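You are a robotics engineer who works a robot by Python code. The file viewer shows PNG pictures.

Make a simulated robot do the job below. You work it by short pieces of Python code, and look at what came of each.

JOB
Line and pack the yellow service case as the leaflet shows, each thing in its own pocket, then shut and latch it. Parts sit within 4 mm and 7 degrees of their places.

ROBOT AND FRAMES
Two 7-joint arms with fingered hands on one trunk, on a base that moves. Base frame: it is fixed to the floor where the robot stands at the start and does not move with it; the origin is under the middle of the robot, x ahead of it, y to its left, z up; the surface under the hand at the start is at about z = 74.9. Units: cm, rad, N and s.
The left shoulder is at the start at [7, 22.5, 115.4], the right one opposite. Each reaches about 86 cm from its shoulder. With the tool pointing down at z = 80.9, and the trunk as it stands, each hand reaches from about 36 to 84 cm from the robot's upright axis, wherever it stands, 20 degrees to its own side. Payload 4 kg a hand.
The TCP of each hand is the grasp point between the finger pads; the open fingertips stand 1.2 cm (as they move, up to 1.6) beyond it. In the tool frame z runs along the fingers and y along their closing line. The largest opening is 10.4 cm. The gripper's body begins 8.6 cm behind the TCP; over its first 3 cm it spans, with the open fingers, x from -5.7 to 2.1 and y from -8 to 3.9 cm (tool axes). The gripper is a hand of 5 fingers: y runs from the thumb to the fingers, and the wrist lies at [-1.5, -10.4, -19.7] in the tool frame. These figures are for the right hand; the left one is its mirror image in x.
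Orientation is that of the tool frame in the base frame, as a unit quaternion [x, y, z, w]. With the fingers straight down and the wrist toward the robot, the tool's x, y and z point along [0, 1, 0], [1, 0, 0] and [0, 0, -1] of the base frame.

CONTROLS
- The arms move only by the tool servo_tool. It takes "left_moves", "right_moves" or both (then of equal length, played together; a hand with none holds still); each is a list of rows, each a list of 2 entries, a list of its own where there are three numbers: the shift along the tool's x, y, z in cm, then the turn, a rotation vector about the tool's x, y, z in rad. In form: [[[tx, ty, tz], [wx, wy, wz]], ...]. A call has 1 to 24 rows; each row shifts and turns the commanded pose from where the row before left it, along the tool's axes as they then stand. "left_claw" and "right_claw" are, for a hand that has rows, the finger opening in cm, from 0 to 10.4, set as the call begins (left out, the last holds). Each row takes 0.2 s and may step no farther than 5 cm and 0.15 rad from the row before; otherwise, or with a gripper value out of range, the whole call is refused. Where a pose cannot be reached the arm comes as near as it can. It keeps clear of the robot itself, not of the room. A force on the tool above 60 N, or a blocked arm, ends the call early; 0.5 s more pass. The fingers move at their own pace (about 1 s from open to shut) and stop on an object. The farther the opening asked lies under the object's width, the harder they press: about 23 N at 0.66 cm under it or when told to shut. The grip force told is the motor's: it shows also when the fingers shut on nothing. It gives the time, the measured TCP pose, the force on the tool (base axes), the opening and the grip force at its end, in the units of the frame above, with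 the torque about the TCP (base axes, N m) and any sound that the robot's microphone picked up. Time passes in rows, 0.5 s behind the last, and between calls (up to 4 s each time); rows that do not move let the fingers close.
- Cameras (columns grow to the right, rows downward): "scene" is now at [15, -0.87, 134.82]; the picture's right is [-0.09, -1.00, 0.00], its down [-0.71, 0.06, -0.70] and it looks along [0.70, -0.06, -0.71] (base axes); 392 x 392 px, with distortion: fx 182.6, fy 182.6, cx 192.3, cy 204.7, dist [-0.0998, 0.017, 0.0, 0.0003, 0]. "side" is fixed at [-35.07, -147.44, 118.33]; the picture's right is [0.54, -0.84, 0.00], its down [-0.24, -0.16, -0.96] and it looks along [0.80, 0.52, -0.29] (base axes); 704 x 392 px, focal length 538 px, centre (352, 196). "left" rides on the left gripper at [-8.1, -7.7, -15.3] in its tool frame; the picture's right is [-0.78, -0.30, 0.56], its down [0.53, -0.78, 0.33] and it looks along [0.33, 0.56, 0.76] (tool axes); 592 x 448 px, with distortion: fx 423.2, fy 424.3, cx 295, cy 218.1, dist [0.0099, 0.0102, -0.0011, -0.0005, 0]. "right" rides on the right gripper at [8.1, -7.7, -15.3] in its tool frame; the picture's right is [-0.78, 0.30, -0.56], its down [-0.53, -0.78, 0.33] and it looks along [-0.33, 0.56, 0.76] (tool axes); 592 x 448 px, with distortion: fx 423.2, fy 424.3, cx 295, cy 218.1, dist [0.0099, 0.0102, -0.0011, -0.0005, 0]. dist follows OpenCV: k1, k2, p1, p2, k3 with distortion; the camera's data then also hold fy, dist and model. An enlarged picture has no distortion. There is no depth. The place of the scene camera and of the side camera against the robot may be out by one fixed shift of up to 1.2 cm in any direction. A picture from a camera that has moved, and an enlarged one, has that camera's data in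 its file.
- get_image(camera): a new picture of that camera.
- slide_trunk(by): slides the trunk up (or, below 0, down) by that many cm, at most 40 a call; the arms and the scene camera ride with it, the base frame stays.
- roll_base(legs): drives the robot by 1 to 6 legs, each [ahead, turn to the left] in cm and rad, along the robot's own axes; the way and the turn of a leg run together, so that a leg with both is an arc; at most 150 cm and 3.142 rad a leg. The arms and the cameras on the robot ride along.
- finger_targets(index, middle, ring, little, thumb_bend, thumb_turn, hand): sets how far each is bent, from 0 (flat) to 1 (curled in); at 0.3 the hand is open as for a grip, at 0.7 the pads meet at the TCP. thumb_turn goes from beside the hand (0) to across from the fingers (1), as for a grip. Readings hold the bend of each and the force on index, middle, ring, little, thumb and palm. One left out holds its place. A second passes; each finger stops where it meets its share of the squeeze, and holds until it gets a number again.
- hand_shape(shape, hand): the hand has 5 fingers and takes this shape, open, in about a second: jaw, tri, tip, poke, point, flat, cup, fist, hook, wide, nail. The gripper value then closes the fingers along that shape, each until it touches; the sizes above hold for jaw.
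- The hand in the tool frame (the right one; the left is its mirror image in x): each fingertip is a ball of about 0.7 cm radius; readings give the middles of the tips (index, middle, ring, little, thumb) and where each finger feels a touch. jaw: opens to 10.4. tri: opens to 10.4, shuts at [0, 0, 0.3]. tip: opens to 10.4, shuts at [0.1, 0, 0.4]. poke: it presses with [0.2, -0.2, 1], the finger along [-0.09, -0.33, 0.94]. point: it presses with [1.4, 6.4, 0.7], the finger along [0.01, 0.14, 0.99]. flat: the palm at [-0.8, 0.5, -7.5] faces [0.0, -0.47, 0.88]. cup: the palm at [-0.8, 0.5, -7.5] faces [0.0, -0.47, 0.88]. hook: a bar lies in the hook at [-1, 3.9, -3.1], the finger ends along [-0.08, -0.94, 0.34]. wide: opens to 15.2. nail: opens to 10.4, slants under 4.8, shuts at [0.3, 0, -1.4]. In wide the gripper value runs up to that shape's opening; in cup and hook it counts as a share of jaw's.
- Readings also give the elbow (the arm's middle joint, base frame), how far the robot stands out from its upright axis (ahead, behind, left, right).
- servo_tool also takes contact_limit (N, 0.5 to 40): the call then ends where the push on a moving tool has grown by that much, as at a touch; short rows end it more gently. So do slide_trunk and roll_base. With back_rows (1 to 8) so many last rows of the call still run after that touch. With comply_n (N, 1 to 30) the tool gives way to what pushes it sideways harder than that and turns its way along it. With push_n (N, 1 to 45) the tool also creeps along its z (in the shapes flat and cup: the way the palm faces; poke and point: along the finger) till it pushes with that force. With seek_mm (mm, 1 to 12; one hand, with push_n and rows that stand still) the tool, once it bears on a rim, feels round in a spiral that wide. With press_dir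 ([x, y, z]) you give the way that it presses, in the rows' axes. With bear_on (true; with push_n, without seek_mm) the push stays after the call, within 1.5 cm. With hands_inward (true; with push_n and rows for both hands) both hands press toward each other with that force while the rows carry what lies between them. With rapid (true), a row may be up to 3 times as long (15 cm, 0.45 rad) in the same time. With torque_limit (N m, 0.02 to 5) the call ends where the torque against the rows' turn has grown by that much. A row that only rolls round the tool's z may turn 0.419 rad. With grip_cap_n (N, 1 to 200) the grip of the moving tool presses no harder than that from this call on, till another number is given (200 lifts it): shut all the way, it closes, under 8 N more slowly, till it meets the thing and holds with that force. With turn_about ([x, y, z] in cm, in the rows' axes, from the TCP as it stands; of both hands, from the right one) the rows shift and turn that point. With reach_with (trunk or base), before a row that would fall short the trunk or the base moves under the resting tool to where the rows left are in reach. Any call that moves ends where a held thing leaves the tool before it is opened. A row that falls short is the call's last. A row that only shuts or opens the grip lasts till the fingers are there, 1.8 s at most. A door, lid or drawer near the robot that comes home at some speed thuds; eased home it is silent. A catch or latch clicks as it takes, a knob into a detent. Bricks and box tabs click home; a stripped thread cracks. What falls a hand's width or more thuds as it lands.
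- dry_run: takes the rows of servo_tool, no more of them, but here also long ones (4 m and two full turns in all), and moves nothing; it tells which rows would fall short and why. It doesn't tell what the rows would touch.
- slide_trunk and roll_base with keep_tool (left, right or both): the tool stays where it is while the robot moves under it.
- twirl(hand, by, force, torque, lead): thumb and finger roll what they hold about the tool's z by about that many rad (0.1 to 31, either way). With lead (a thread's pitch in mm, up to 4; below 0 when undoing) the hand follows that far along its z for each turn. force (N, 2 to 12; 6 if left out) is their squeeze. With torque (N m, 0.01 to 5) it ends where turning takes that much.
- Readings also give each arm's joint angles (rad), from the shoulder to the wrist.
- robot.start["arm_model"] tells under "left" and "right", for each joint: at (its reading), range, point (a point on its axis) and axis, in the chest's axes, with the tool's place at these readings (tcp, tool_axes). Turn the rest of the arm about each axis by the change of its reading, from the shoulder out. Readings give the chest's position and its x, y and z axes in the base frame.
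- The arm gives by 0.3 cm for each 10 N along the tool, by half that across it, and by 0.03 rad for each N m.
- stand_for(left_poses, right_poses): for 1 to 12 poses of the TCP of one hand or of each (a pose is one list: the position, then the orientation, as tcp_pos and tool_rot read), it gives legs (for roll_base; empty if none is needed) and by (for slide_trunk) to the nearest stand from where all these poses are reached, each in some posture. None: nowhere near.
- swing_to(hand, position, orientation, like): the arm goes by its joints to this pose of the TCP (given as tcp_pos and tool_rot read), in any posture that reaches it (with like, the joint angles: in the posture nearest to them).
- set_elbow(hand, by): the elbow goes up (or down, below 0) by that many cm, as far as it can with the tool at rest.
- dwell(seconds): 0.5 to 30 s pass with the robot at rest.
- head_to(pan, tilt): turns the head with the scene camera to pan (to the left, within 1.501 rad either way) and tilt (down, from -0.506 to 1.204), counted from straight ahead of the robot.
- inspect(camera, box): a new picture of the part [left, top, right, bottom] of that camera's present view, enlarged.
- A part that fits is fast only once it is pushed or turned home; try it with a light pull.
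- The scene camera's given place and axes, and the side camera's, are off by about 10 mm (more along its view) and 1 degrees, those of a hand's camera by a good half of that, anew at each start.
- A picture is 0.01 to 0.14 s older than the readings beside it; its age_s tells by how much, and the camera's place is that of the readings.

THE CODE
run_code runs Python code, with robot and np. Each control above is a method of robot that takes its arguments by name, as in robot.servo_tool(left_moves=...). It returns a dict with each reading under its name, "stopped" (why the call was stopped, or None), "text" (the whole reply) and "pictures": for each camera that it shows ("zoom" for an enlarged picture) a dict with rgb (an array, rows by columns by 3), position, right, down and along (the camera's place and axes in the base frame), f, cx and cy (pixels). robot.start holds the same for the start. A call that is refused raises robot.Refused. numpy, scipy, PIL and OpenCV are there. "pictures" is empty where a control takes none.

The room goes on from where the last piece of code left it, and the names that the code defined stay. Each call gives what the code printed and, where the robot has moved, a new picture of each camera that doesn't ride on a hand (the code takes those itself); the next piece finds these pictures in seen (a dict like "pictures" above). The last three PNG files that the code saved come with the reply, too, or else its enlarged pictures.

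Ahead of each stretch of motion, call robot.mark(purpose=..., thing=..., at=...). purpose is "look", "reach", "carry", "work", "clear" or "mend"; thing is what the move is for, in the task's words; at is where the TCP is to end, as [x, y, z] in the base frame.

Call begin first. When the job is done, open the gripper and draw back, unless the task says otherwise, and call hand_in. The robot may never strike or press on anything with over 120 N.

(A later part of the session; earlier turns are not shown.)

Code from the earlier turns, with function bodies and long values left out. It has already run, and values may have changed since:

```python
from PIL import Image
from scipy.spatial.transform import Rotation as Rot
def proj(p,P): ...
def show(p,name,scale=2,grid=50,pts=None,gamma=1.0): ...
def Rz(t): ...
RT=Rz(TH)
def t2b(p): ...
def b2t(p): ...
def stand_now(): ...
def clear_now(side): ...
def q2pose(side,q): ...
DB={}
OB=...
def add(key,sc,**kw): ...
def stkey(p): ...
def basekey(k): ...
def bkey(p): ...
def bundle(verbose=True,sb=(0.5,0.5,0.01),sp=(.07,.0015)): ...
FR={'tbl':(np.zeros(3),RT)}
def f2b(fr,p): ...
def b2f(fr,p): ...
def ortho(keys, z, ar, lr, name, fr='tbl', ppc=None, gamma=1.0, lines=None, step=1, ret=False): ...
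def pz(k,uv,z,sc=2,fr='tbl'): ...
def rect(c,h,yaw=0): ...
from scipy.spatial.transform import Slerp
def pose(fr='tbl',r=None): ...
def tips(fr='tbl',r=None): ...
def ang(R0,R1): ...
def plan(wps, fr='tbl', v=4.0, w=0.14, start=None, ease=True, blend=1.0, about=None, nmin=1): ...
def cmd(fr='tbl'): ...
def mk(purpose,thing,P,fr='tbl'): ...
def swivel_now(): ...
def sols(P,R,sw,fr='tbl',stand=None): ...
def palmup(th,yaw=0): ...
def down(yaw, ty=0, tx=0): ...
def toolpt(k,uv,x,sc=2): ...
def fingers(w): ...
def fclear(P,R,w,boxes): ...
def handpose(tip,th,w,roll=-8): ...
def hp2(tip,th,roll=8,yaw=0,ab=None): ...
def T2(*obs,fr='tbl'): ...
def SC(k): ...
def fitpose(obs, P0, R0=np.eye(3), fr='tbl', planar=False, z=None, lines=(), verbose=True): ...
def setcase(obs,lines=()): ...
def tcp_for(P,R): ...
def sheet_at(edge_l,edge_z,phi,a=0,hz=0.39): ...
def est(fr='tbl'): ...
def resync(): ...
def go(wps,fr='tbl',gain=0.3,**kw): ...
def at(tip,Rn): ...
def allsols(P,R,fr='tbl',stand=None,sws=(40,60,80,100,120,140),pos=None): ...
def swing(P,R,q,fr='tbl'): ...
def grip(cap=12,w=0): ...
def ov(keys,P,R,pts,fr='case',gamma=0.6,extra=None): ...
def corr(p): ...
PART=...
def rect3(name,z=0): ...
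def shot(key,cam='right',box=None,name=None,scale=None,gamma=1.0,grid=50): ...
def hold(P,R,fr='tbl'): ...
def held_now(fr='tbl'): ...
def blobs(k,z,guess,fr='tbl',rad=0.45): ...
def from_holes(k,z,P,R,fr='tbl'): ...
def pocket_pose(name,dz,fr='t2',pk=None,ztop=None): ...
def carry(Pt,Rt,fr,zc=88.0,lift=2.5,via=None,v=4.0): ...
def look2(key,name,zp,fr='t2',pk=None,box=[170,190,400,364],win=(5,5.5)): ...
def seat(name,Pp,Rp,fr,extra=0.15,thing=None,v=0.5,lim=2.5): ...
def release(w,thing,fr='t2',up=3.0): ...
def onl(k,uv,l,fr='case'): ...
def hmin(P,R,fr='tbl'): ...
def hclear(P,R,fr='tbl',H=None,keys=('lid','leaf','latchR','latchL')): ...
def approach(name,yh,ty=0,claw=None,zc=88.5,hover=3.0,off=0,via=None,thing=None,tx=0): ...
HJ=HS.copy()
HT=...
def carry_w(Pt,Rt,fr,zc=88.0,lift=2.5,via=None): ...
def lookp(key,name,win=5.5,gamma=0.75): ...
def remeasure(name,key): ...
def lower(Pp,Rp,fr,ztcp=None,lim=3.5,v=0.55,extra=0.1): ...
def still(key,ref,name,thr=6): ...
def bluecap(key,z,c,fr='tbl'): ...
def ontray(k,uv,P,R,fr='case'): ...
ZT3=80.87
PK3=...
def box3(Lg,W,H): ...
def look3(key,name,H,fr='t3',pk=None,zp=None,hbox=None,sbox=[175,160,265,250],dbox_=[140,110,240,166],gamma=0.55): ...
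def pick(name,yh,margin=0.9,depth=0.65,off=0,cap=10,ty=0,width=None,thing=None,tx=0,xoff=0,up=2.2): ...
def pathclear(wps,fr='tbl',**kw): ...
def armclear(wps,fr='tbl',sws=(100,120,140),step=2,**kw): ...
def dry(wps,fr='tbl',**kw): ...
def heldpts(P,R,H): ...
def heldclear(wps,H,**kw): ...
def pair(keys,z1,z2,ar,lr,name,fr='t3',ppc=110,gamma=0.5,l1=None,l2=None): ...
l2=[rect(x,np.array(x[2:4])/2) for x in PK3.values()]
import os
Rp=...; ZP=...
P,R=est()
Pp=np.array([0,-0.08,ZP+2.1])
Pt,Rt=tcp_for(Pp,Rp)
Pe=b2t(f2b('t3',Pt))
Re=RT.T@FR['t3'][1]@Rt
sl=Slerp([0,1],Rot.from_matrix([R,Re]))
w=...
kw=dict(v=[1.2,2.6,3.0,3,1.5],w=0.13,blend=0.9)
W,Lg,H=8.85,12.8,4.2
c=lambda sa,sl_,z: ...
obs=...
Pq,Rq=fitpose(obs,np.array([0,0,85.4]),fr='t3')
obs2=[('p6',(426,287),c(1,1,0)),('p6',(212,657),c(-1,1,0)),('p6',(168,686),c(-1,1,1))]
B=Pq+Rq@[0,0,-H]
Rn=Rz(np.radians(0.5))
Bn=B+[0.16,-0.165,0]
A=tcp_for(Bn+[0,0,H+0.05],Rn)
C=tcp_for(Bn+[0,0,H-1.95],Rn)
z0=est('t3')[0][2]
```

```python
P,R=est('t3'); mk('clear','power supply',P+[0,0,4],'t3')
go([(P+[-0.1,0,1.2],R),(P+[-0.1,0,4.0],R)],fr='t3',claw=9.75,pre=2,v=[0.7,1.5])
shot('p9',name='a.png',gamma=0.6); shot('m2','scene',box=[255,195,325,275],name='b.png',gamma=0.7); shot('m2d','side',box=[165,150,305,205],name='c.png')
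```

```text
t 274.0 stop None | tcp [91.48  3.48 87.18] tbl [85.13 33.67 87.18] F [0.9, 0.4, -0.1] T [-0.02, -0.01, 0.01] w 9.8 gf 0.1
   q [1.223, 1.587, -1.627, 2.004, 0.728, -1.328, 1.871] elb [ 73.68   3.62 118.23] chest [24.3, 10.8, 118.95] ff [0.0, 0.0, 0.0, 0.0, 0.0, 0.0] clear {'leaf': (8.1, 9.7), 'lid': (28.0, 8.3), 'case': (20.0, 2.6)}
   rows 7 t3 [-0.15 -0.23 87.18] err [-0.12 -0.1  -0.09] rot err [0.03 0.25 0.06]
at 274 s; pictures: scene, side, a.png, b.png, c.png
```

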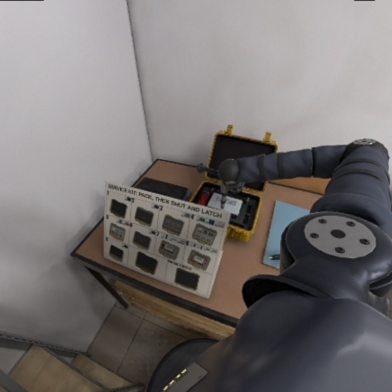

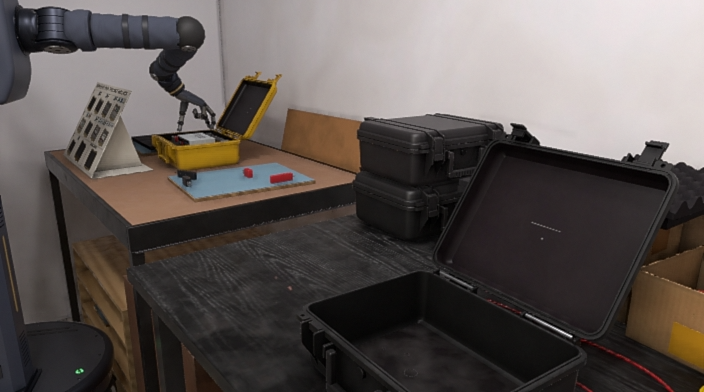

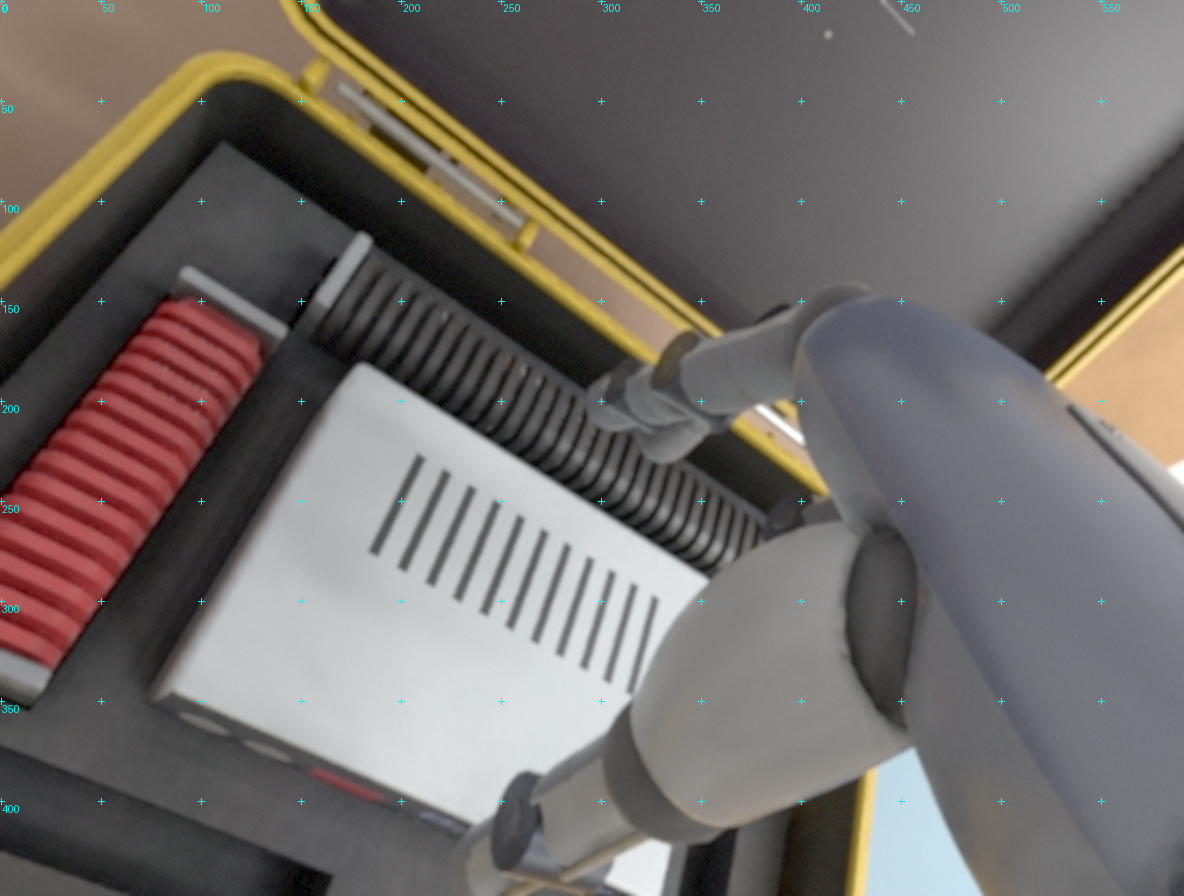

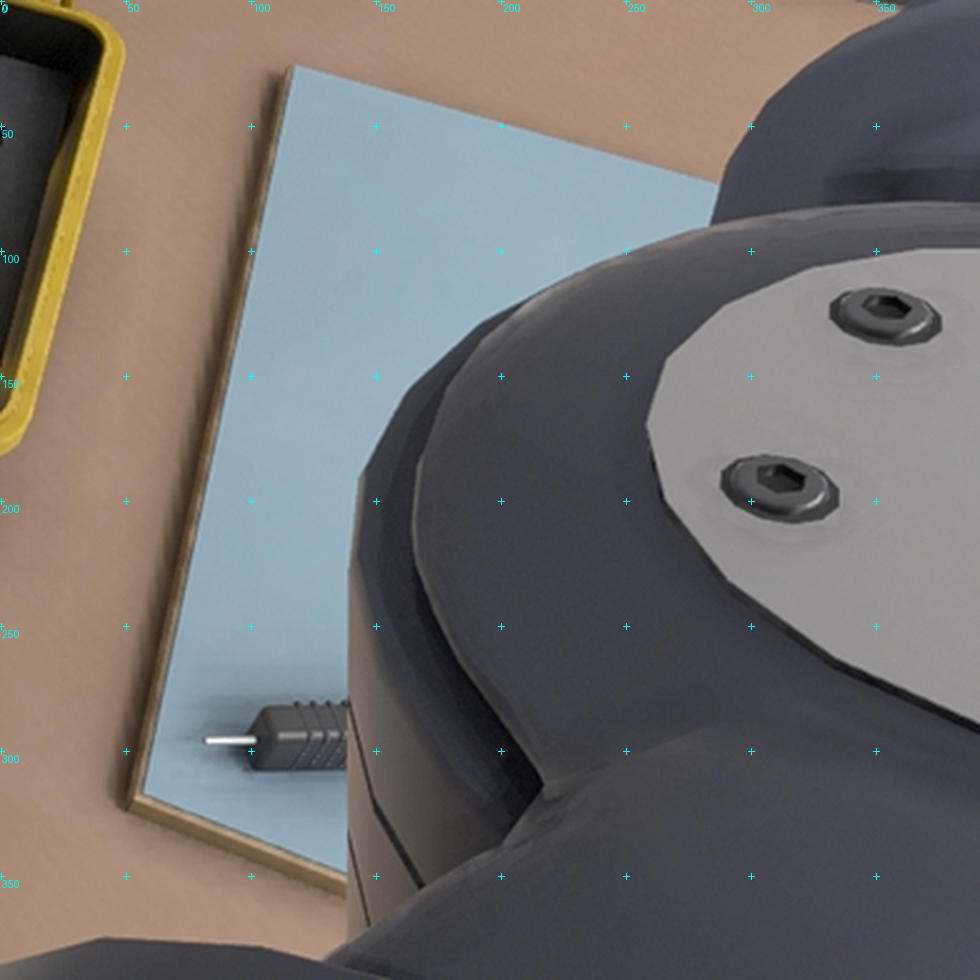

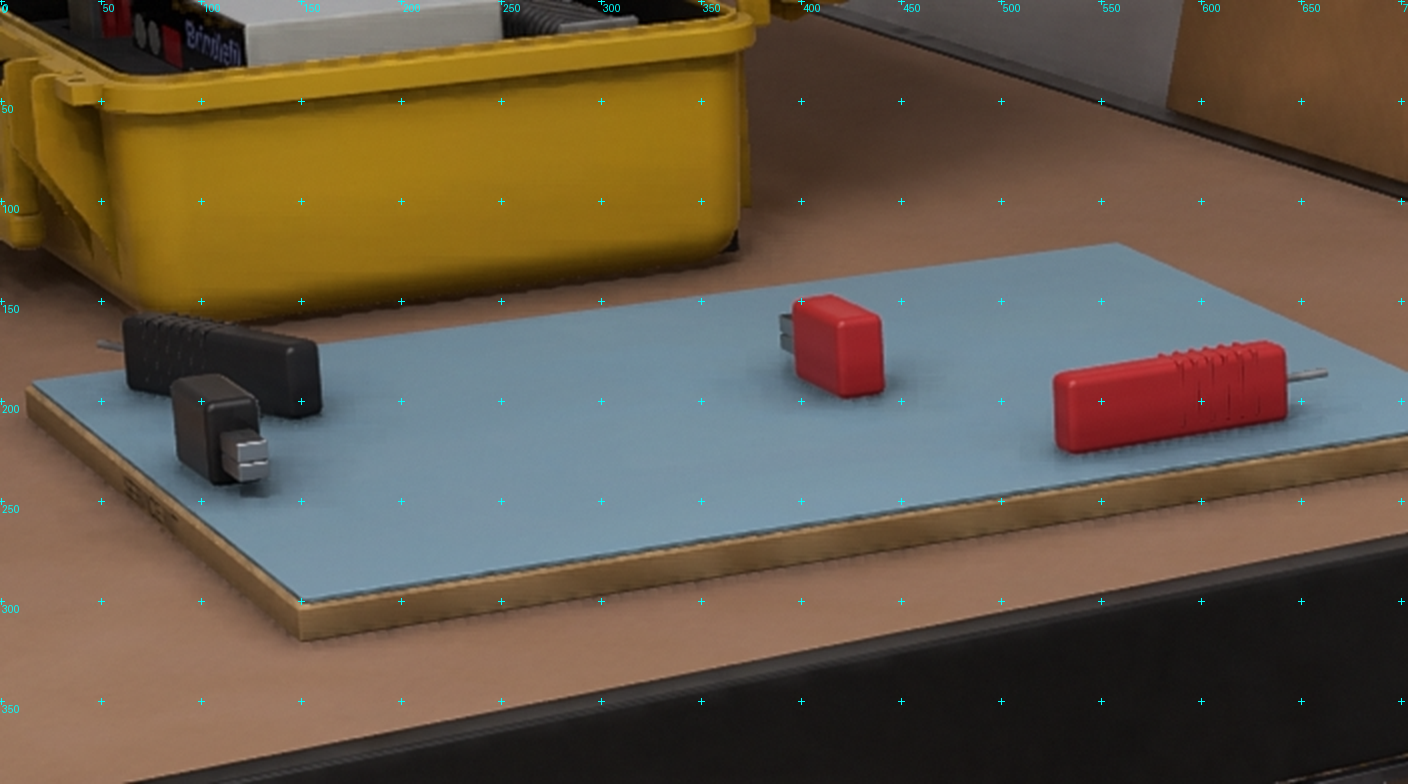

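```python
for k in ['c1','w1','o2a','p1','p3','ra','rc','m2d','k1','m1','p4','p2']:
    q=DB[k]; print(k,q['rgb'].shape,np.round(b2t(q['position']),1), np.round(RT.T@q['along'],2))
show(DB['p1'],'a.png',2,gamma=0.7); show(DB['k1'],'b.png',2,gamma=0.7); show(DB['m2d'],'c.png',SC('m2d'),gamma=0.7)
```

```text
c1 (448, 592, 3) [84.7 -1.8 98.6] [ 0.56  0.33 -0.76]
w1 (448, 592, 3) [83.5  1.9 98. ] [ 0.47 -0.45 -0.76]
o2a (448, 592, 3) [60.6 -0.3 98.3] [ 0.57 -0.32 -0.76]
p1 (448, 592, 3) [69.4 -9.9 99. ] [ 0.38  0.53 -0.76]
p3 (448, 592, 3) [69.5 -9.7 94.8] [ 0.38  0.53 -0.76]
ra (448, 592, 3) [83.5 -0.9 98.5] [ 0.1  -0.64 -0.76]
rc (448, 592, 3) [83.9 -0.7 93.4] [ 0.1  -0.64 -0.76]
m2d (392, 704, 3) [  15.9 -150.7  118.3] [ 0.58  0.76 -0.29]
k1 (448, 592, 3) [77.3 -0.5 97.9] [ 0.38  0.59 -0.71]
m1 (392, 392, 3) [ 30.8  26.3 138.9] [ 0.65  0.24 -0.72]
p4 (448, 592, 3) [69.5 -9.8 94.9] [ 0.38  0.53 -0.76]
p2 (448, 592, 3) [69.4 -9.9 99. ] [ 0.38  0.53 -0.76]
at 274 s; pictures: a.png, b.png, c.png
```

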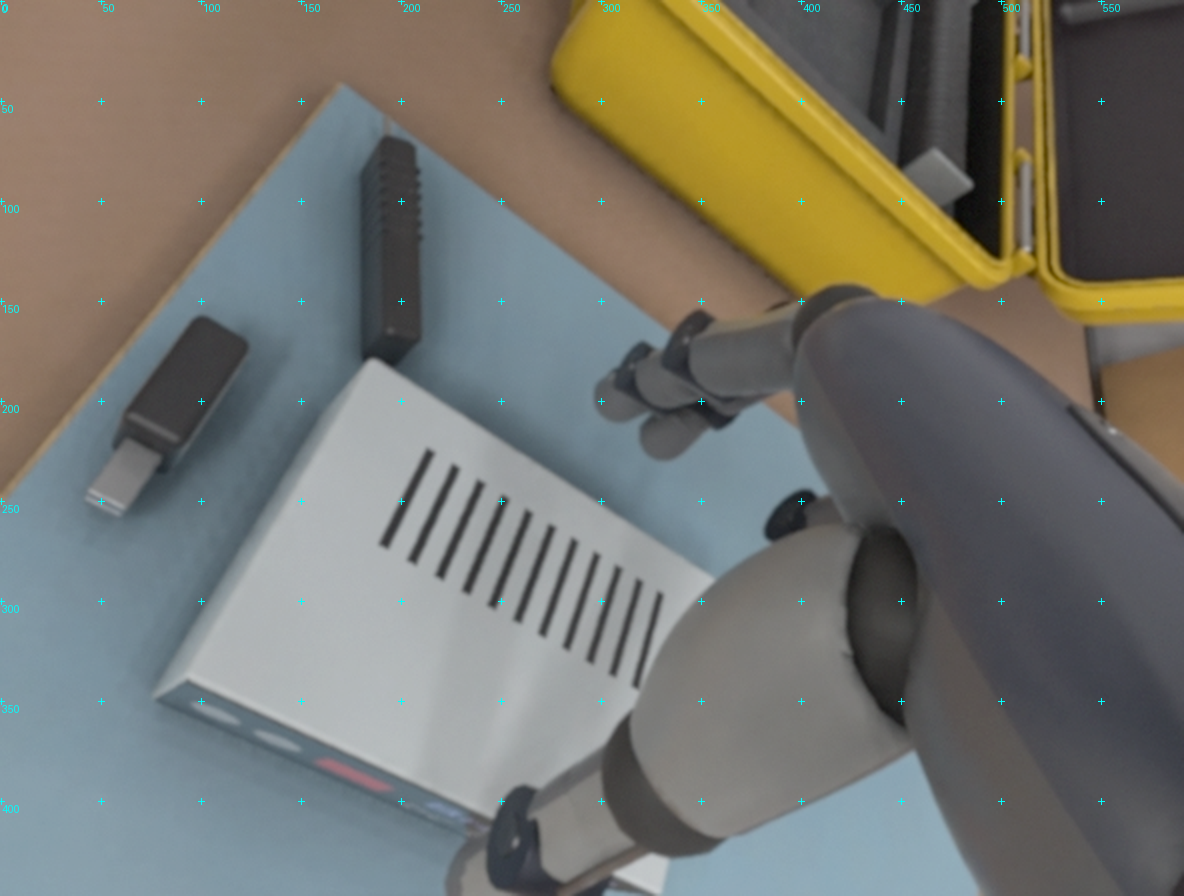

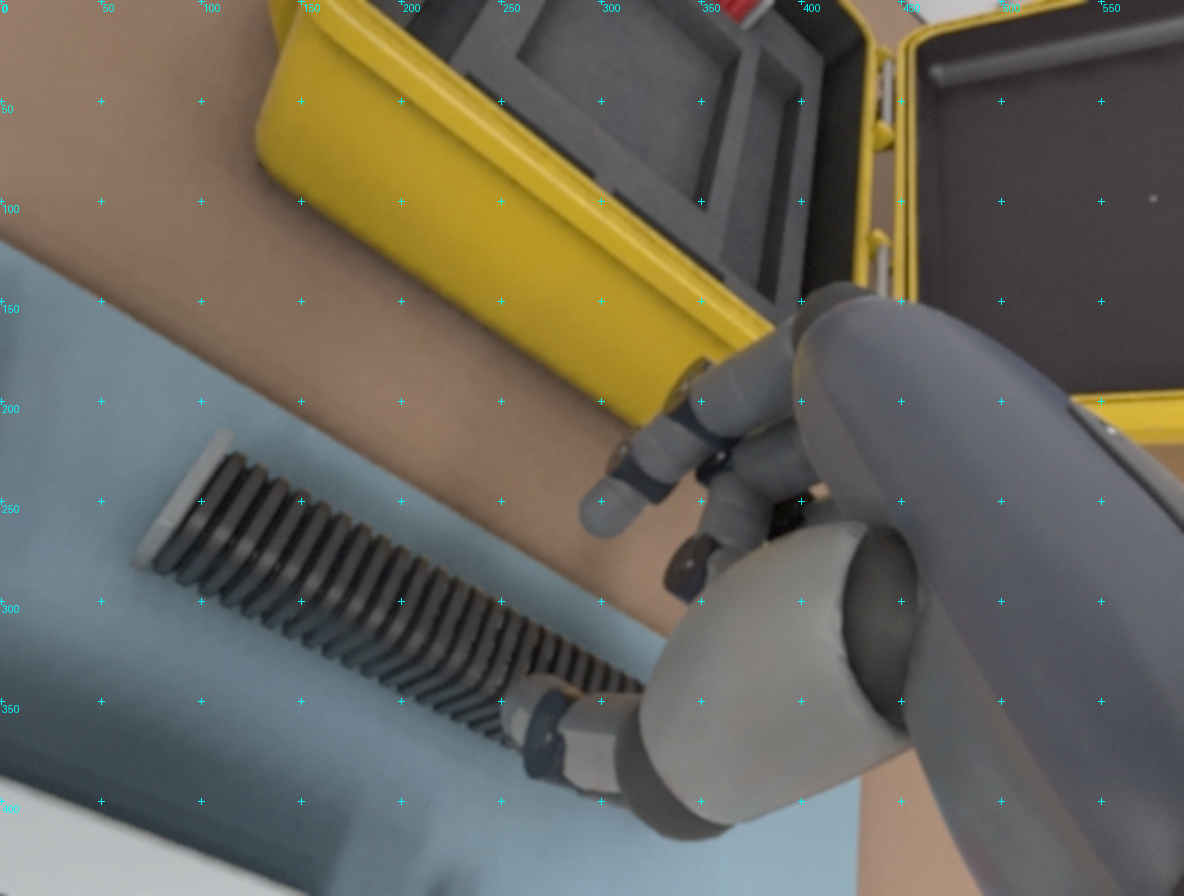

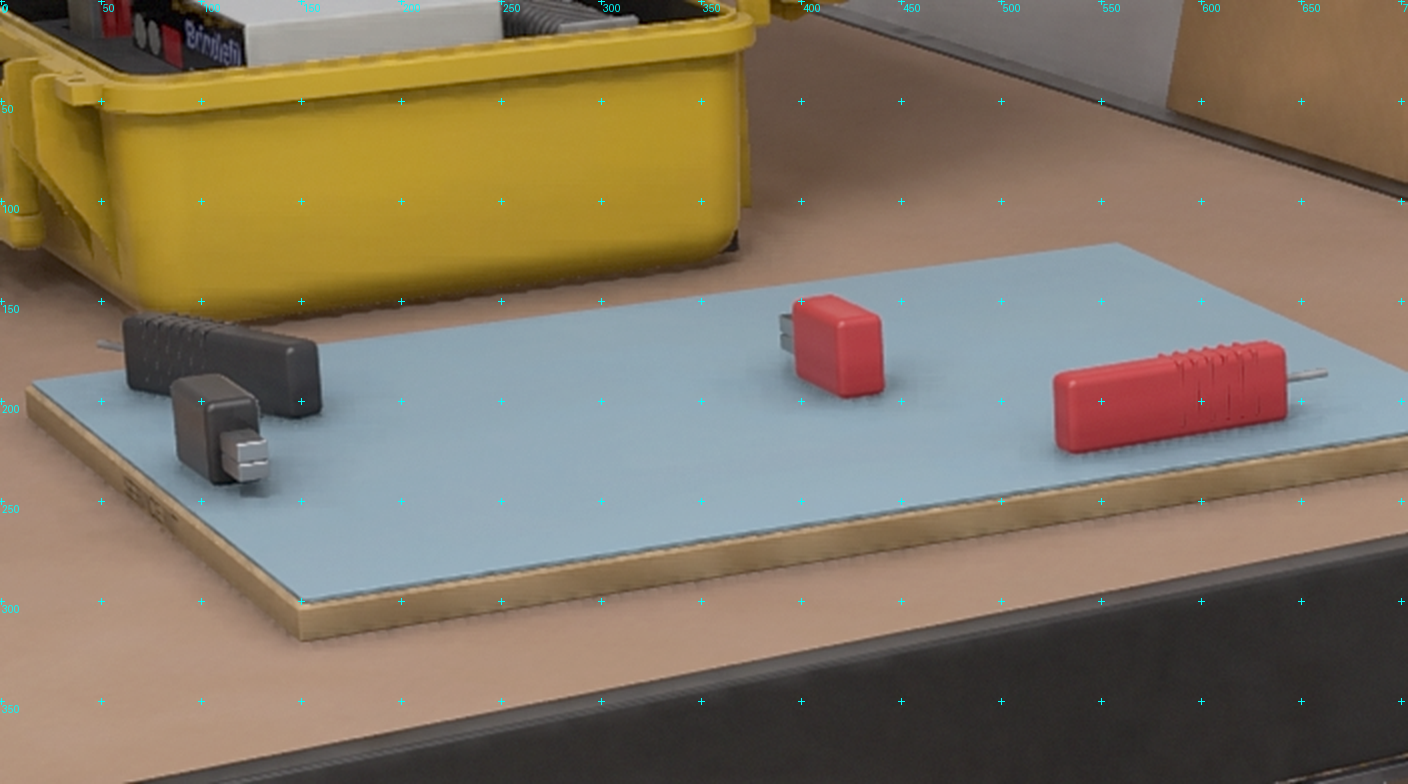

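```python
show(DB['c1'],'a.png',2,gamma=0.7); show(DB['w1'],'b.png',2,gamma=0.7); show(DB['ra'],'c.png',2,gamma=0.7)
```

```text
at 274 s; pictures: a.png, b.png, c.png
```

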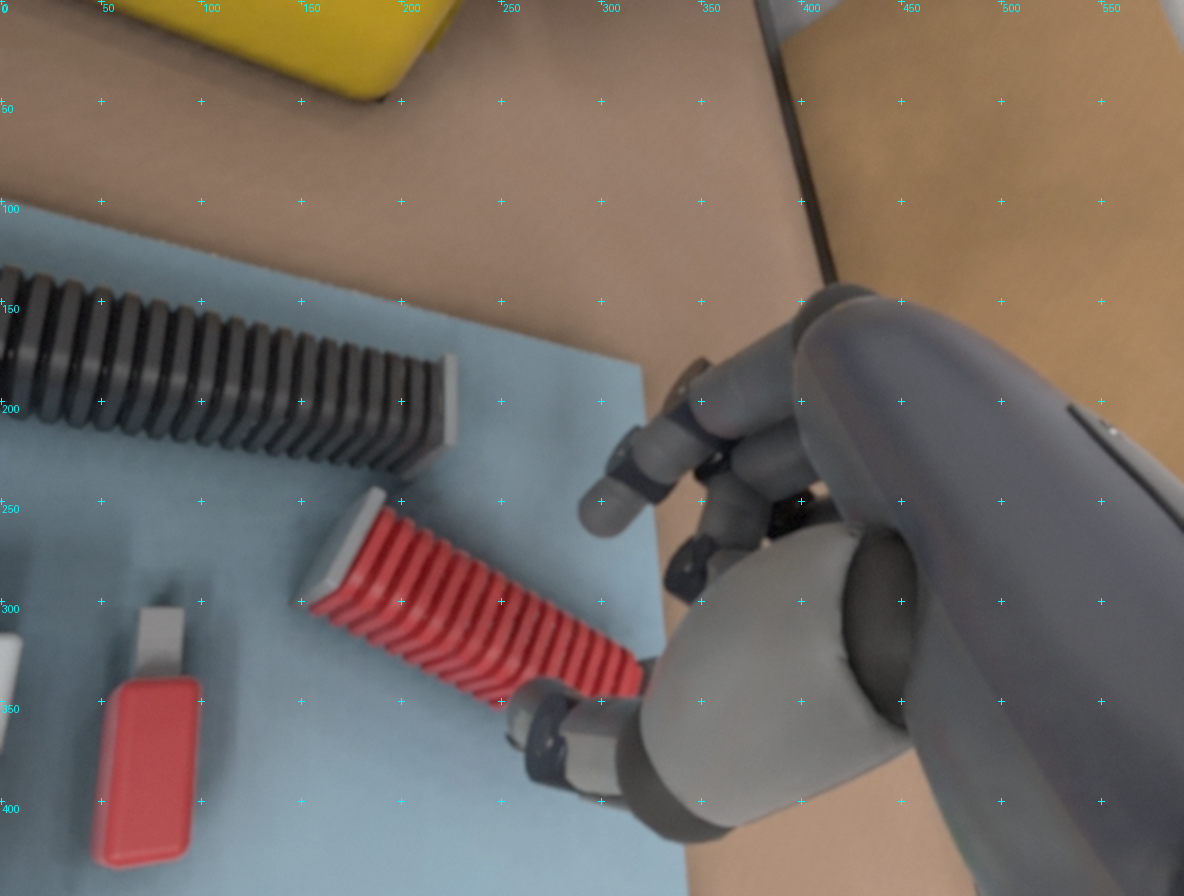

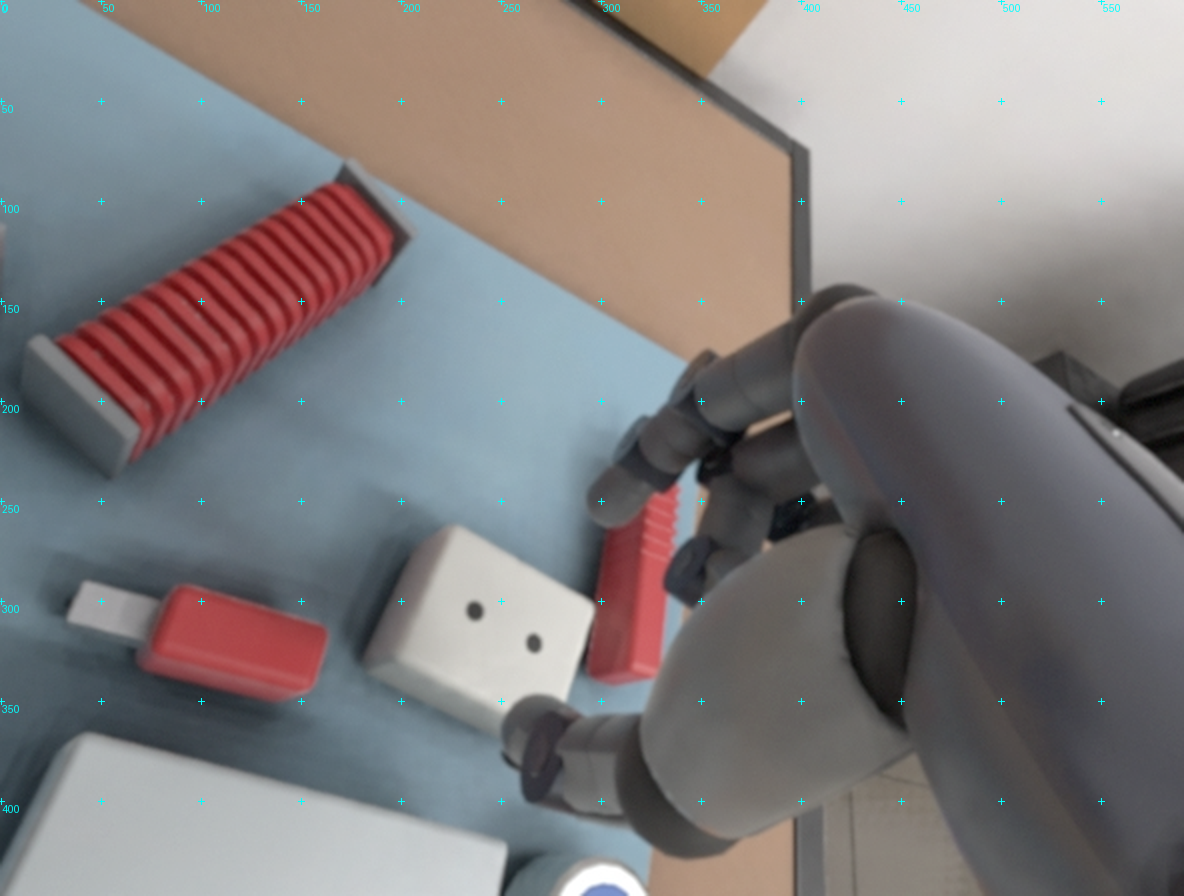

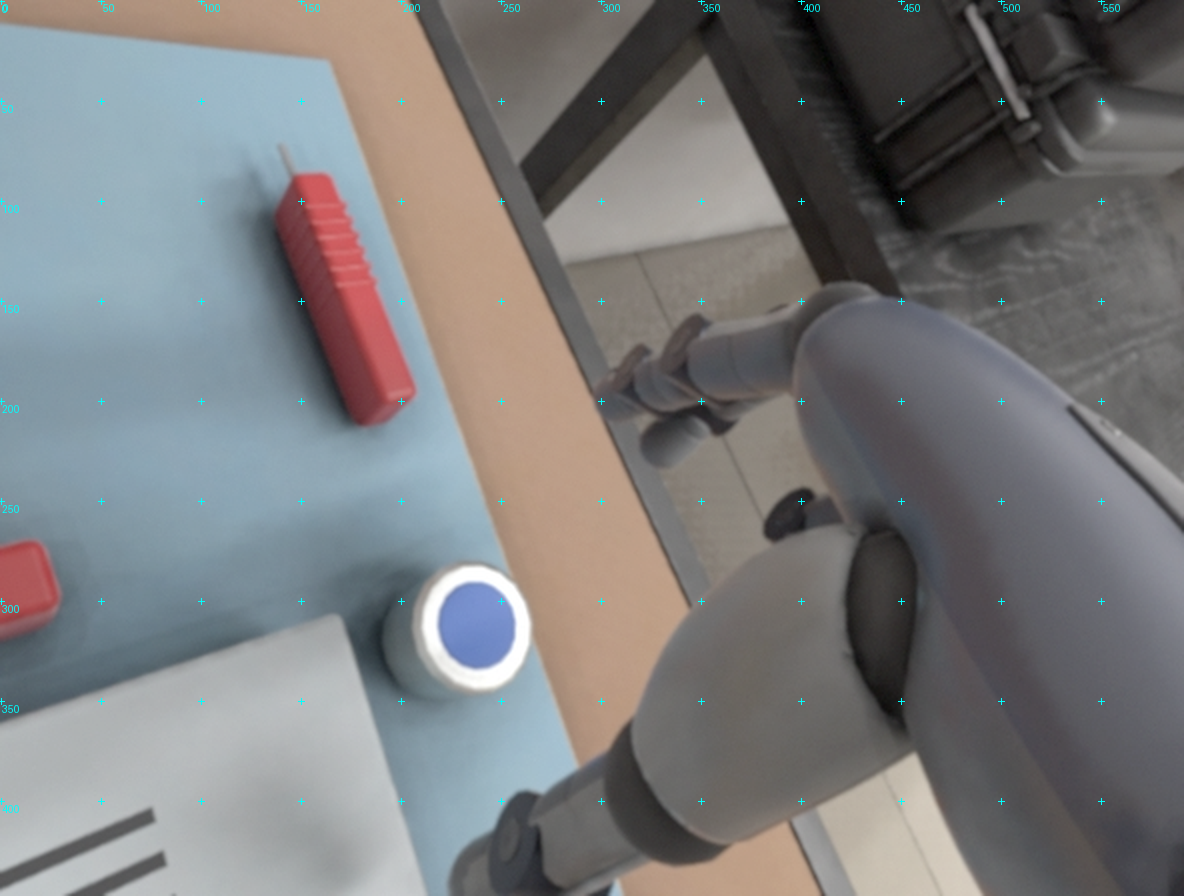

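```python
def hgt(k,ub,ut,zb=75.78,sc=2):
    B=pz(k,ub,zb,sc); q=corr(DB[k]); zs=np.linspace(zb,zb+4,401); U=(proj(q,t2b(np.c_[np.full(401,B[0]),np.full(401,B[1]),zs]))+.5)*sc
    i=np.argmin(np.abs(U[:,1]-ut[1])); return B,zs[i]-zb,U[i]
print(hgt('m2d',(1074,453),(1072,376))); print(hgt('m2d',(846,398),(845,321))); print(hgt('m2d',(304,418),(303,343)));print(hgt('m2d',(215,484),(212,403)))
def multi(items,z,name,win=3.5,ppc=70,gamma=0.7,fr='tbl',lines=None):
    ims=[]
    for it in items:
        k,c=it[:2]; ortho(k,z,(c[0]-win,c[0]+win),(c[1]-win,c[1]+win),'t1.png',fr,ppc=ppc,gamma=gamma,lines=lines); ims.append(Image.open('t1.png').copy())
    import os; os.remove('t1.png')
    W=sum(i.width+6 for i in ims); im=Image.new('RGB',(W,ims[0].height)); x=0
    for i in ims: im.paste(i,(x,0)); x+=i.width+6
    im.save(name)
multi([('c1',(87.6,-1.5)),('w1',(87.6,-1.5))],78.05,'a.png',win=3.5,ppc=90)
multi([('p1',(68.6,0)),('o2a',(68.6,0)),('p3',(68.6,0))],78.05,'b.png',win=3.5,ppc=70)
multi([('ra',(92.5,-12.2)),('rc',(92.5,-12.2)),('p1',(71.5,7.5))],78.05,'c.png',win=5.5,ppc=45)
```

```text
Traceback (most recent call last):
  File "code161", line 4, in <module>
    print(hgt('m2d',(1074,453),(1072,376))); print(hgt('m2d',(846,398),(845,321))); print(hgt('m2d',(304,418),(303,343)));print(hgt('m2d',(215,484),(212,403)))
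          ~~~^^^^^^^^^^^^^^^^^^^^^^^^^^^^^
  File "code161", line 2, in hgt
    B=pz(k,ub,zb,sc); q=corr(DB[k]); zs=np.linspace(zb,zb+4,401); U=(proj(q,t2b(np.c_[np.full(401,B[0]),np.full(401,B[1]),zs]))+.5)*sc
                                                                            ~~~^^^^^^^^^^^^^^^^^^^^^^^^^^^^^^^^^^^^^^^^^^^^^^^
  File "code12", line 5, in t2b
    def t2b(p): return RT@np.array(p,float)
                       ~~^~~~~~~~~~~~~~~~~~
ValueError: matmul: Input operand 1 has a mismatch in its core dimension 0, with gufunc signature (n?,k),(k,m?)->(n?,m?) (size 401 is different from 3)
at 274 s; pictures: none, as the robot has not moved
```

```python
def hgt(k,ub,ut,zb=75.78,sc=2):
    B=pz(k,ub,zb,sc); q=corr(DB[k]); zs=np.linspace(zb,zb+4,401); U=(proj(q,f2b('tbl',np.c_[np.full(401,B[0]),np.full(401,B[1]),zs]))+.5)*sc
    i=np.argmin(np.abs(U[:,1]-ut[1])); return B,zs[i]-zb,U[i]
print(hgt('m2d',(1074,453),(1072,376))); print(hgt('m2d',(846,398),(845,321))); print(hgt('m2d',(304,418),(303,343)));print(hgt('m2d',(215,484),(212,403)))
def multi(items,z,name,win=3.5,ppc=70,gamma=0.7,fr='tbl',lines=None):
    ims=[]
    for it in items:
        k,c=it[:2]; ortho(k,z,(c[0]-win,c[0]+win),(c[1]-win,c[1]+win),'t1.png',fr,ppc=ppc,gamma=gamma,lines=lines); ims.append(Image.open('t1.png').copy())
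    import os; os.remove('t1.png')
    W=sum(i.width+6 for i in ims); im=Image.new('RGB',(W,ims[0].height)); x=0
    for i in ims: im.paste(i,(x,0)); x+=i.width+6
    im.save(name)
multi([('c1',(87.6,-1.5)),('w1',(87.6,-1.5))],78.05,'a.png',win=3.5,ppc=90)
multi([('p1',(68.6,0)),('o2a',(68.6,0)),('p3',(68.6,0))],78.05,'b.png',win=3.5,ppc=70)
multi([('ra',(92.5,-12.2)),('rc',(92.5,-12.2)),('p1',(71.5,7.5))],78.05,'c.png',win=5.5,ppc=45)
```

```text
(array([ 89.57, -12.27,  75.78]), 2.3299999999999983, array([1070.86,  375.93]))
(array([87.17, -2.41, 75.78]), 2.4099999999999966, array([841.94, 321.03]))
(array([73.02,  5.07, 75.78]), 2.319999999999993, array([297.85, 342.87]))
(array([68.12, -0.66, 75.78]), 2.4000000000000057, array([207.96, 402.92]))
at 274 s; pictures: a.png, b.png, c.png
```

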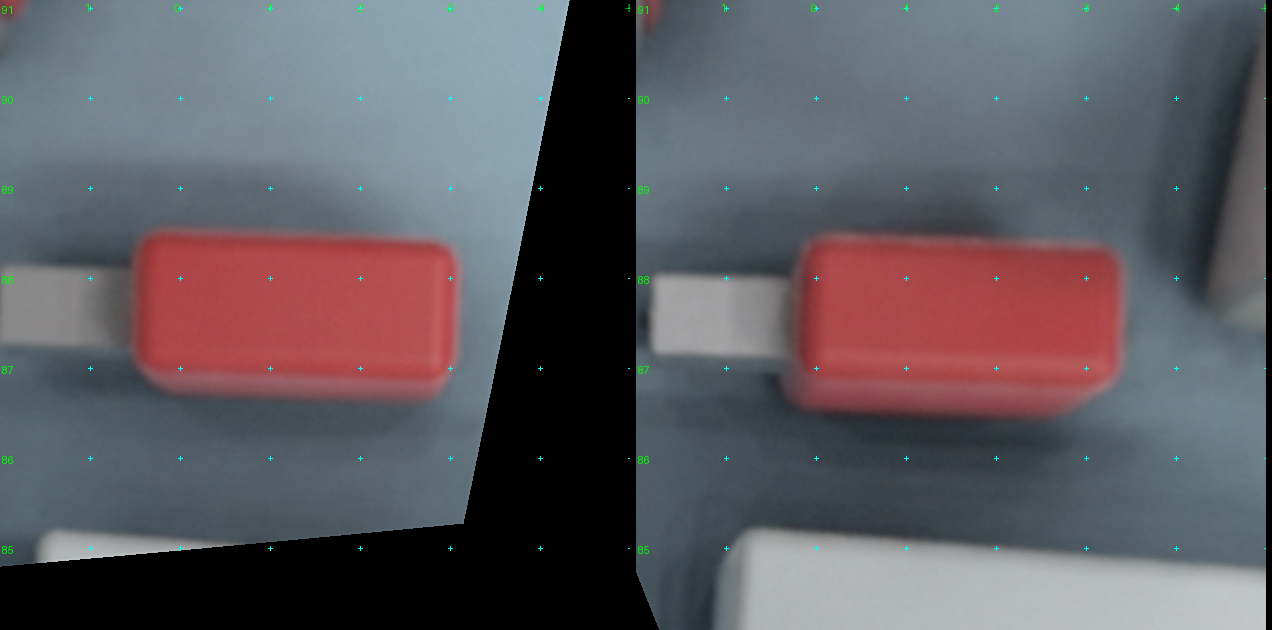

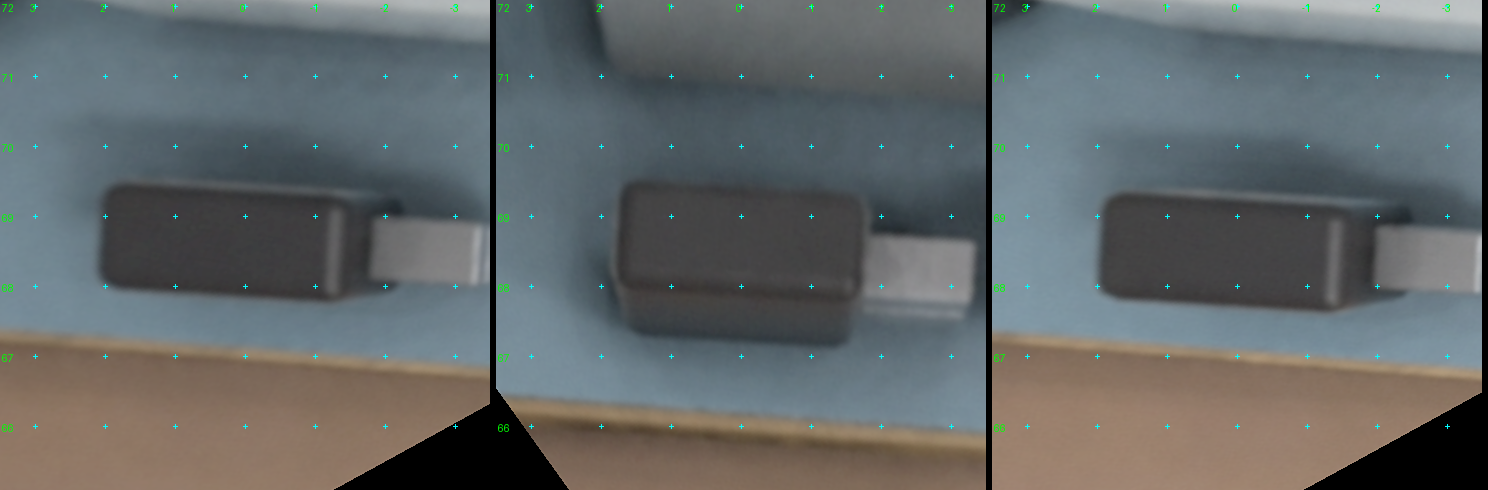

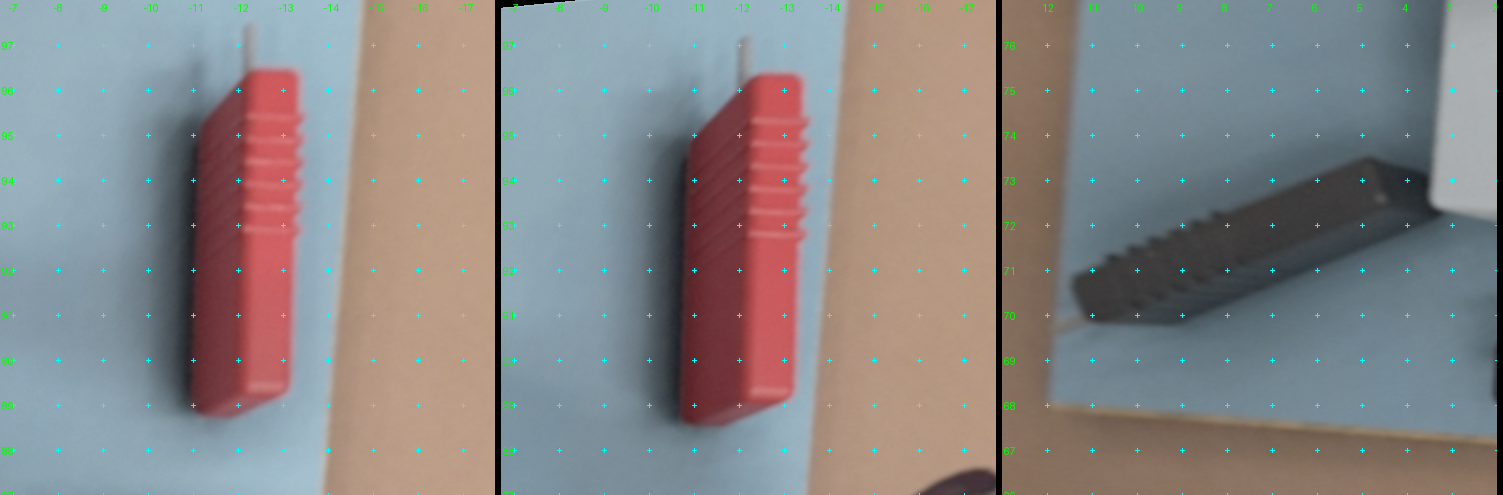

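```python
np.set_printoptions(linewidth=200)
print(np.round(HT,2).tolist()); print(len(HJ))
print(OB)
print(PK3)
```

```text
[[0.0, 2.8, 0.3, 0.8], [0.0, 4.8, -3.0, 1.0], [0.0, -2.8, 0.3, 0.8], [0.0, -4.5, -4.0, 1.3], [-1.8, -2.0, -10.0, 5.0], [-1.8, 3.0, -6.0, 3.0], [8.1, -7.7, -15.3, 2.6], [-1.5, -6.5, -14.5, 4.2]]
9
{'leaf': (array([56.4, 50.1, 88.1]), array([[ 0.87,  0.  ,  0.5 ],
       [ 0.  ,  1.  ,  0.  ],
       [-0.5 ,  0.  ,  0.87]]), array([ 0.5, 21.3, 15.3])), 'shelf': (array([-37.5,  69.5, 100. ]), array([[1., 0., 0.],
       [0., 1., 0.],
       [0., 0., 1.]]), array([ 50,  20, 100])), 'lid': (array([104.58,  32.65,  92.3 ]), array([[ 0.82,  0.07,  0.57],
       [-0.05,  1.  , -0.04],
       [-0.57,  0.  ,  0.82]]), array([ 1.6, 14.3, 11.5])), 'wall': (array([ 50,  98, 100]), array([[1., 0., 0.],
       [0., 1., 0.],
       [0., 0., 1.]]), array([200,  10, 100])), 'table': (array([82.3, 30. , 71. ]), array([[1., 0., 0.],
       [0., 1., 0.],
       [0., 0., 1.]]), array([37. , 54.5,  4. ])), 'case': (array([85.32, 33.92, 79.  ]), array([[ 1.  ,  0.07,  0.  ],
       [-0.07,  1.  ,  0.  ],
       [ 0.  ,  0.  ,  1.  ]]), array([12. , 14.2,  4.5])), 'stack': (array([84, 66, 79]), array([[1., 0., 0.],
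       [0., 1., 0.],
       [0., 0., 1.]]), array([10.5, 13.5,  4. ])), 'latchR': (array([112.18,  23.33, 103.2 ]), array([[ 0.64,  0.07,  0.76],
       [-0.04,  1.  , -0.05],
       [-0.77,  0.  ,  0.64]]), array([1.2, 1.6, 2.6])), 'latchL': (array([113.34,  40.89, 103.2 ]), array([[ 0.64,  0.07,  0.76],
       [-0.04,  1.  , -0.05],
       [-0.77,  0.  ,  0.64]]), array([1.2, 1.6, 2.6]))}
{'black': (7.15, 0, 3.04, 17.15), 'psu': (0.0, -0.03, 9.2, 13.2), 'red': (-0.5, 9.9, 10.1, 3.0), 'usbR': (3.3, -10.05, 5.4, 1.76), 'usbK': (-3.0, -10.07, 5.3, 1.76), 'probeK': (-7.2, -5.55, 1.5, 9.25), 'probeR': (-7.2, 5.4, 1.5, 9.25)}
at 274 s; pictures: none, as the robot has not moved
```

```python
PART['usbR']={'c':(87.68,-1.42),'hd':87.3,'L':3.55,'W':1.55,'top':78.22}
PART['usbK']={'c':(68.67,0.12),'hd':-93.2,'L':3.55,'W':1.55,'top':78.22}
PART['probeR']={'c':(92.85,-12.75),'hd':-1.3,'L':7.3,'W':1.15,'top':78.15}
PART['probeK']={'c':(71.7,7.85),'hd':112,'L':7.3,'W':1.15,'top':78.15}
np.set_printoptions(precision=2,suppress=True)
for n,ys in [('usbR',(-3,177)),('usbK',(-3,177)),('probeR',(89,-91)),('probeK',(22,202))]:
    for y in ys:
        print(n,'mat y',y); allsols([*PART[n]['c'],78],down(y),sws=(60,100,120,140),pos=False)
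for n,ys in [('usbR',(90,-90)),('usbK',(90,-90)),('probeR',(0,180)),('probeK',(0,180))]:
    for y in ys:
        print(n,'case y',y); allsols([*PK3[n][:2],82.3],down(y),fr='t3',sws=(60,100,120,140),pos=False)
```

```text
usbR mat y -3
[87.68, -1.42, 78] d=44.3
     60 17.2 [-0.8   0.37  1.15  1.74  0.64 -1.01  0.38]
     100 19.3 [ 1.83  2.5  -2.22  1.74  0.68 -0.66  0.96]
     120 19.3 [ 1.56  2.34 -2.27  1.74  0.56 -0.5   1.37]
     140 19.3 [ 1.25  2.17 -2.26  1.74  0.24 -0.39  1.96]
usbR mat y 177
[87.68, -1.42, 78] d=61.5
usbK mat y -3
[68.67, 0.12, 78] d=31.0
     60 18.2 [-0.84 -0.26  1.2   2.26  0.56 -1.02  0.2 ]
usbK mat y 177
[68.67, 0.12, 78] d=44.6
     100 19.3 [ 1.86  2.4  -2.25  1.73  1.65 -1.66 -2.53]
     120 19.3 [ 1.57  2.23 -2.27  1.73  1.87 -1.4  -2.58]
     140 19.3 [ 1.2   2.07 -2.2   1.73  2.13 -1.15 -2.7 ]
probeR mat y 89
[92.85, -12.75, 78] d=67.9
probeR mat y -91
[92.85, -12.75, 78] d=56.2
     60 19.3 [-0.63  0.8   1.03  1.13  0.3  -1.62  1.74]
     60 19.3 [ 2.51  2.34 -2.11  1.13  0.3  -1.62  1.74]
     100 19.3 [-1.09  1.02  0.8   1.13  0.87 -1.41  2.06]
     100 19.3 [ 2.05  2.12 -2.34  1.13  0.87 -1.41  2.06]
     120 19.3 [ 1.77  1.99 -2.39  1.13  1.13 -1.25  2.16]
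     140 19.3 [ 1.41  1.86 -2.35  1.13  1.4  -1.07  2.23]
probeK mat y 22
[71.7, 7.85, 78] d=31.9
     60 17.7 [-0.86 -0.05  1.07  2.23  0.73 -1.01 -0.05]
     140 19.3 [ 1.33  2.36 -2.46  2.23 -0.28 -0.54  1.9 ]
probeK mat y 202
[71.7, 7.85, 78] d=43.7
     100 12.4 [ 1.98  2.12 -2.42  1.77  1.58 -1.69 -2.61]
     120 12.4 [ 1.55  1.93 -2.27  1.77  1.8  -1.42 -2.64]
     140 12.4 [ 0.73  1.82 -1.71  1.77  2.04 -1.16 -2.74]
usbR case y 90
[3.3, -10.05, 82.3] d=49.1
     60 13.6 [-0.54  0.85  0.82  1.52  1.47 -1.26 -0.96]
     60 13.6 [ 2.61  2.3  -2.33  1.52  1.47 -1.26 -0.96]
     100 13.6 [ 1.96  1.97 -2.3   1.52  2.03 -0.78 -1.06]
     120 13.6 [ 1.35  1.84 -1.98  1.52  2.47 -0.59 -1.3 ]
usbR case y -90
[3.3, -10.05, 82.3] d=51.0
     100 14.9 [ 0.66  1.38 -1.02  1.43  1.26 -1.82  2.83]
     120 14.9 [ 1.76  1.34 -2.37  1.43  1.53 -1.59  2.87]
     140 14.9 [-1.06  2.    0.19  1.43  1.79 -1.36  2.85]
usbK case y 90
[-3.0, -10.07, 82.3] d=43.3
     60 16.2 [-0.64  0.71  0.86  1.79  1.4  -1.25 -0.83]
     60 16.2 [ 2.5   2.43 -2.28  1.79  1.4  -1.25 -0.83]
     100 16.2 [ 1.85  2.08 -2.23  1.79  1.85 -0.7  -0.87]
     120 16.2 [ 1.32  1.94 -1.97  1.79  2.26 -0.45 -1.11]
usbK case y -90
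[-3.0, -10.07, 82.3] d=45.8
probeR case y 0
[-7.2, 5.4, 82.3] d=38.2
     60 -0.6 [ 0.04  0.9  -0.19  1.99  0.25 -1.76  1.55]
     100 0.2 [ 1.02  1.32 -1.5   1.99  0.64 -1.49  2.09]
     120 0.2 [ 1.86  1.19 -2.52  1.99  0.78 -1.29  2.32]
     140 0.2 [-1.04  2.21  0.21  1.99  0.88 -1.07  2.54]
probeR case y 180
[-7.2, 5.4, 82.3] d=55.2
     60 8.7 [ 0.48  0.95 -0.3   1.19  1.56 -1.88 -1.96]
     100 13.2 [ 1.09  1.2  -1.43  1.19  2.12 -1.49 -2.06]
     120 13.8 [ 1.58  1.16 -2.18  1.19  2.43 -1.34 -2.2 ]
probeK case y 0
[-7.2, -5.55, 82.3] d=32.2
     60 -0.4 [-0.48  0.78  0.32  2.21  0.2  -1.66  1.38]
     100 -0.4 [-0.88  1.36  0.33  2.21  0.47 -1.44  1.98]
     120 -0.4 [-0.17  1.68 -0.56  2.21  0.55 -1.28  2.27]
     140 -0.4 [-0.66  1.97 -0.26  2.21  0.59 -1.11  2.56]
probeK case y 180
[-7.2, -5.55, 82.3] d=50.6
     60 13.6 [-0.04  0.98  0.23  1.45  1.54 -1.97 -2.  ]
     100 13.7 [ 0.09  1.42 -0.44  1.45  2.04 -1.51 -2.11]
     140 13.7 [-0.9   1.91  0.03  1.45  2.64 -1.17 -2.44]
at 274 s; pictures: none, as the robot has not moved
```

```python
for k in ['c4d','c5d','c6d','c7d','c8d','k4d','k7d','k8d','k9d','b1d','b4d','k1d']:
    q=DB[k]; print(k,q['rgb'].shape,[x for x in q.keys() if x not in('rgb','position','right','down','along')], np.round(b2t(q['tcp']),1) if 'tcp' in q else None)
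show(DB['c5d'],'a.png',2,gamma=0.6); show(DB['k4d'],'b.png',2,gamma=0.6); show(DB['b4d'],'c.png',2,gamma=0.6)
```

```text
c4d (392, 704, 3) ['f', 'cx', 'cy', 'age_s', 'cam', 'tcp', 'rot', 'rd'] [85.5 43.8 84.6]
c5d (392, 704, 3) ['f', 'cx', 'cy', 'age_s', 'cam', 'tcp', 'rot', 'rd'] [85.1 44.  83.5]
c6d (392, 704, 3) ['f', 'cx', 'cy', 'age_s', 'cam', 'tcp', 'rot', 'rd'] [85.1 44.  83.5]
c7d (392, 704, 3) ['f', 'cx', 'cy', 'age_s', 'cam', 'tcp', 'rot', 'rd'] [85.  43.9 82.3]
c8d (392, 704, 3) ['f', 'cx', 'cy', 'age_s', 'cam', 'tcp', 'rot', 'rd'] [85.  43.6 86.4]
k4d (392, 704, 3) ['f', 'cx', 'cy', 'age_s', 'cam', 'tcp', 'rot', 'rd'] [92.3 33.6 84.4]
k7d (392, 704, 3) ['f', 'cx', 'cy', 'age_s', 'cam', 'tcp', 'rot', 'rd'] [92.4 33.3 83.1]
k8d (392, 704, 3) ['f', 'cx', 'cy', 'age_s', 'cam', 'tcp', 'rot', 'rd'] [92.3 33.4 82.8]
k9d (392, 704, 3) ['f', 'cx', 'cy', 'age_s', 'cam', 'tcp', 'rot', 'rd'] [91.7 33.3 86.7]
b1d (392, 704, 3) ['f', 'cx', 'cy', 'age_s', 'cam', 'tcp', 'rot', 'rd'] [97.6  8.3 81.8]
b4d (392, 704, 3) ['f', 'cx', 'cy', 'age_s', 'cam', 'tcp', 'rot', 'rd'] [100.    6.6  78.1]
k1d (392, 704, 3) ['f', 'cx', 'cy', 'age_s', 'cam', 'tcp', 'rot', 'rd'] [86.   7.8 83.4]
at 274 s; pictures: a.png, b.png, c.png
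```

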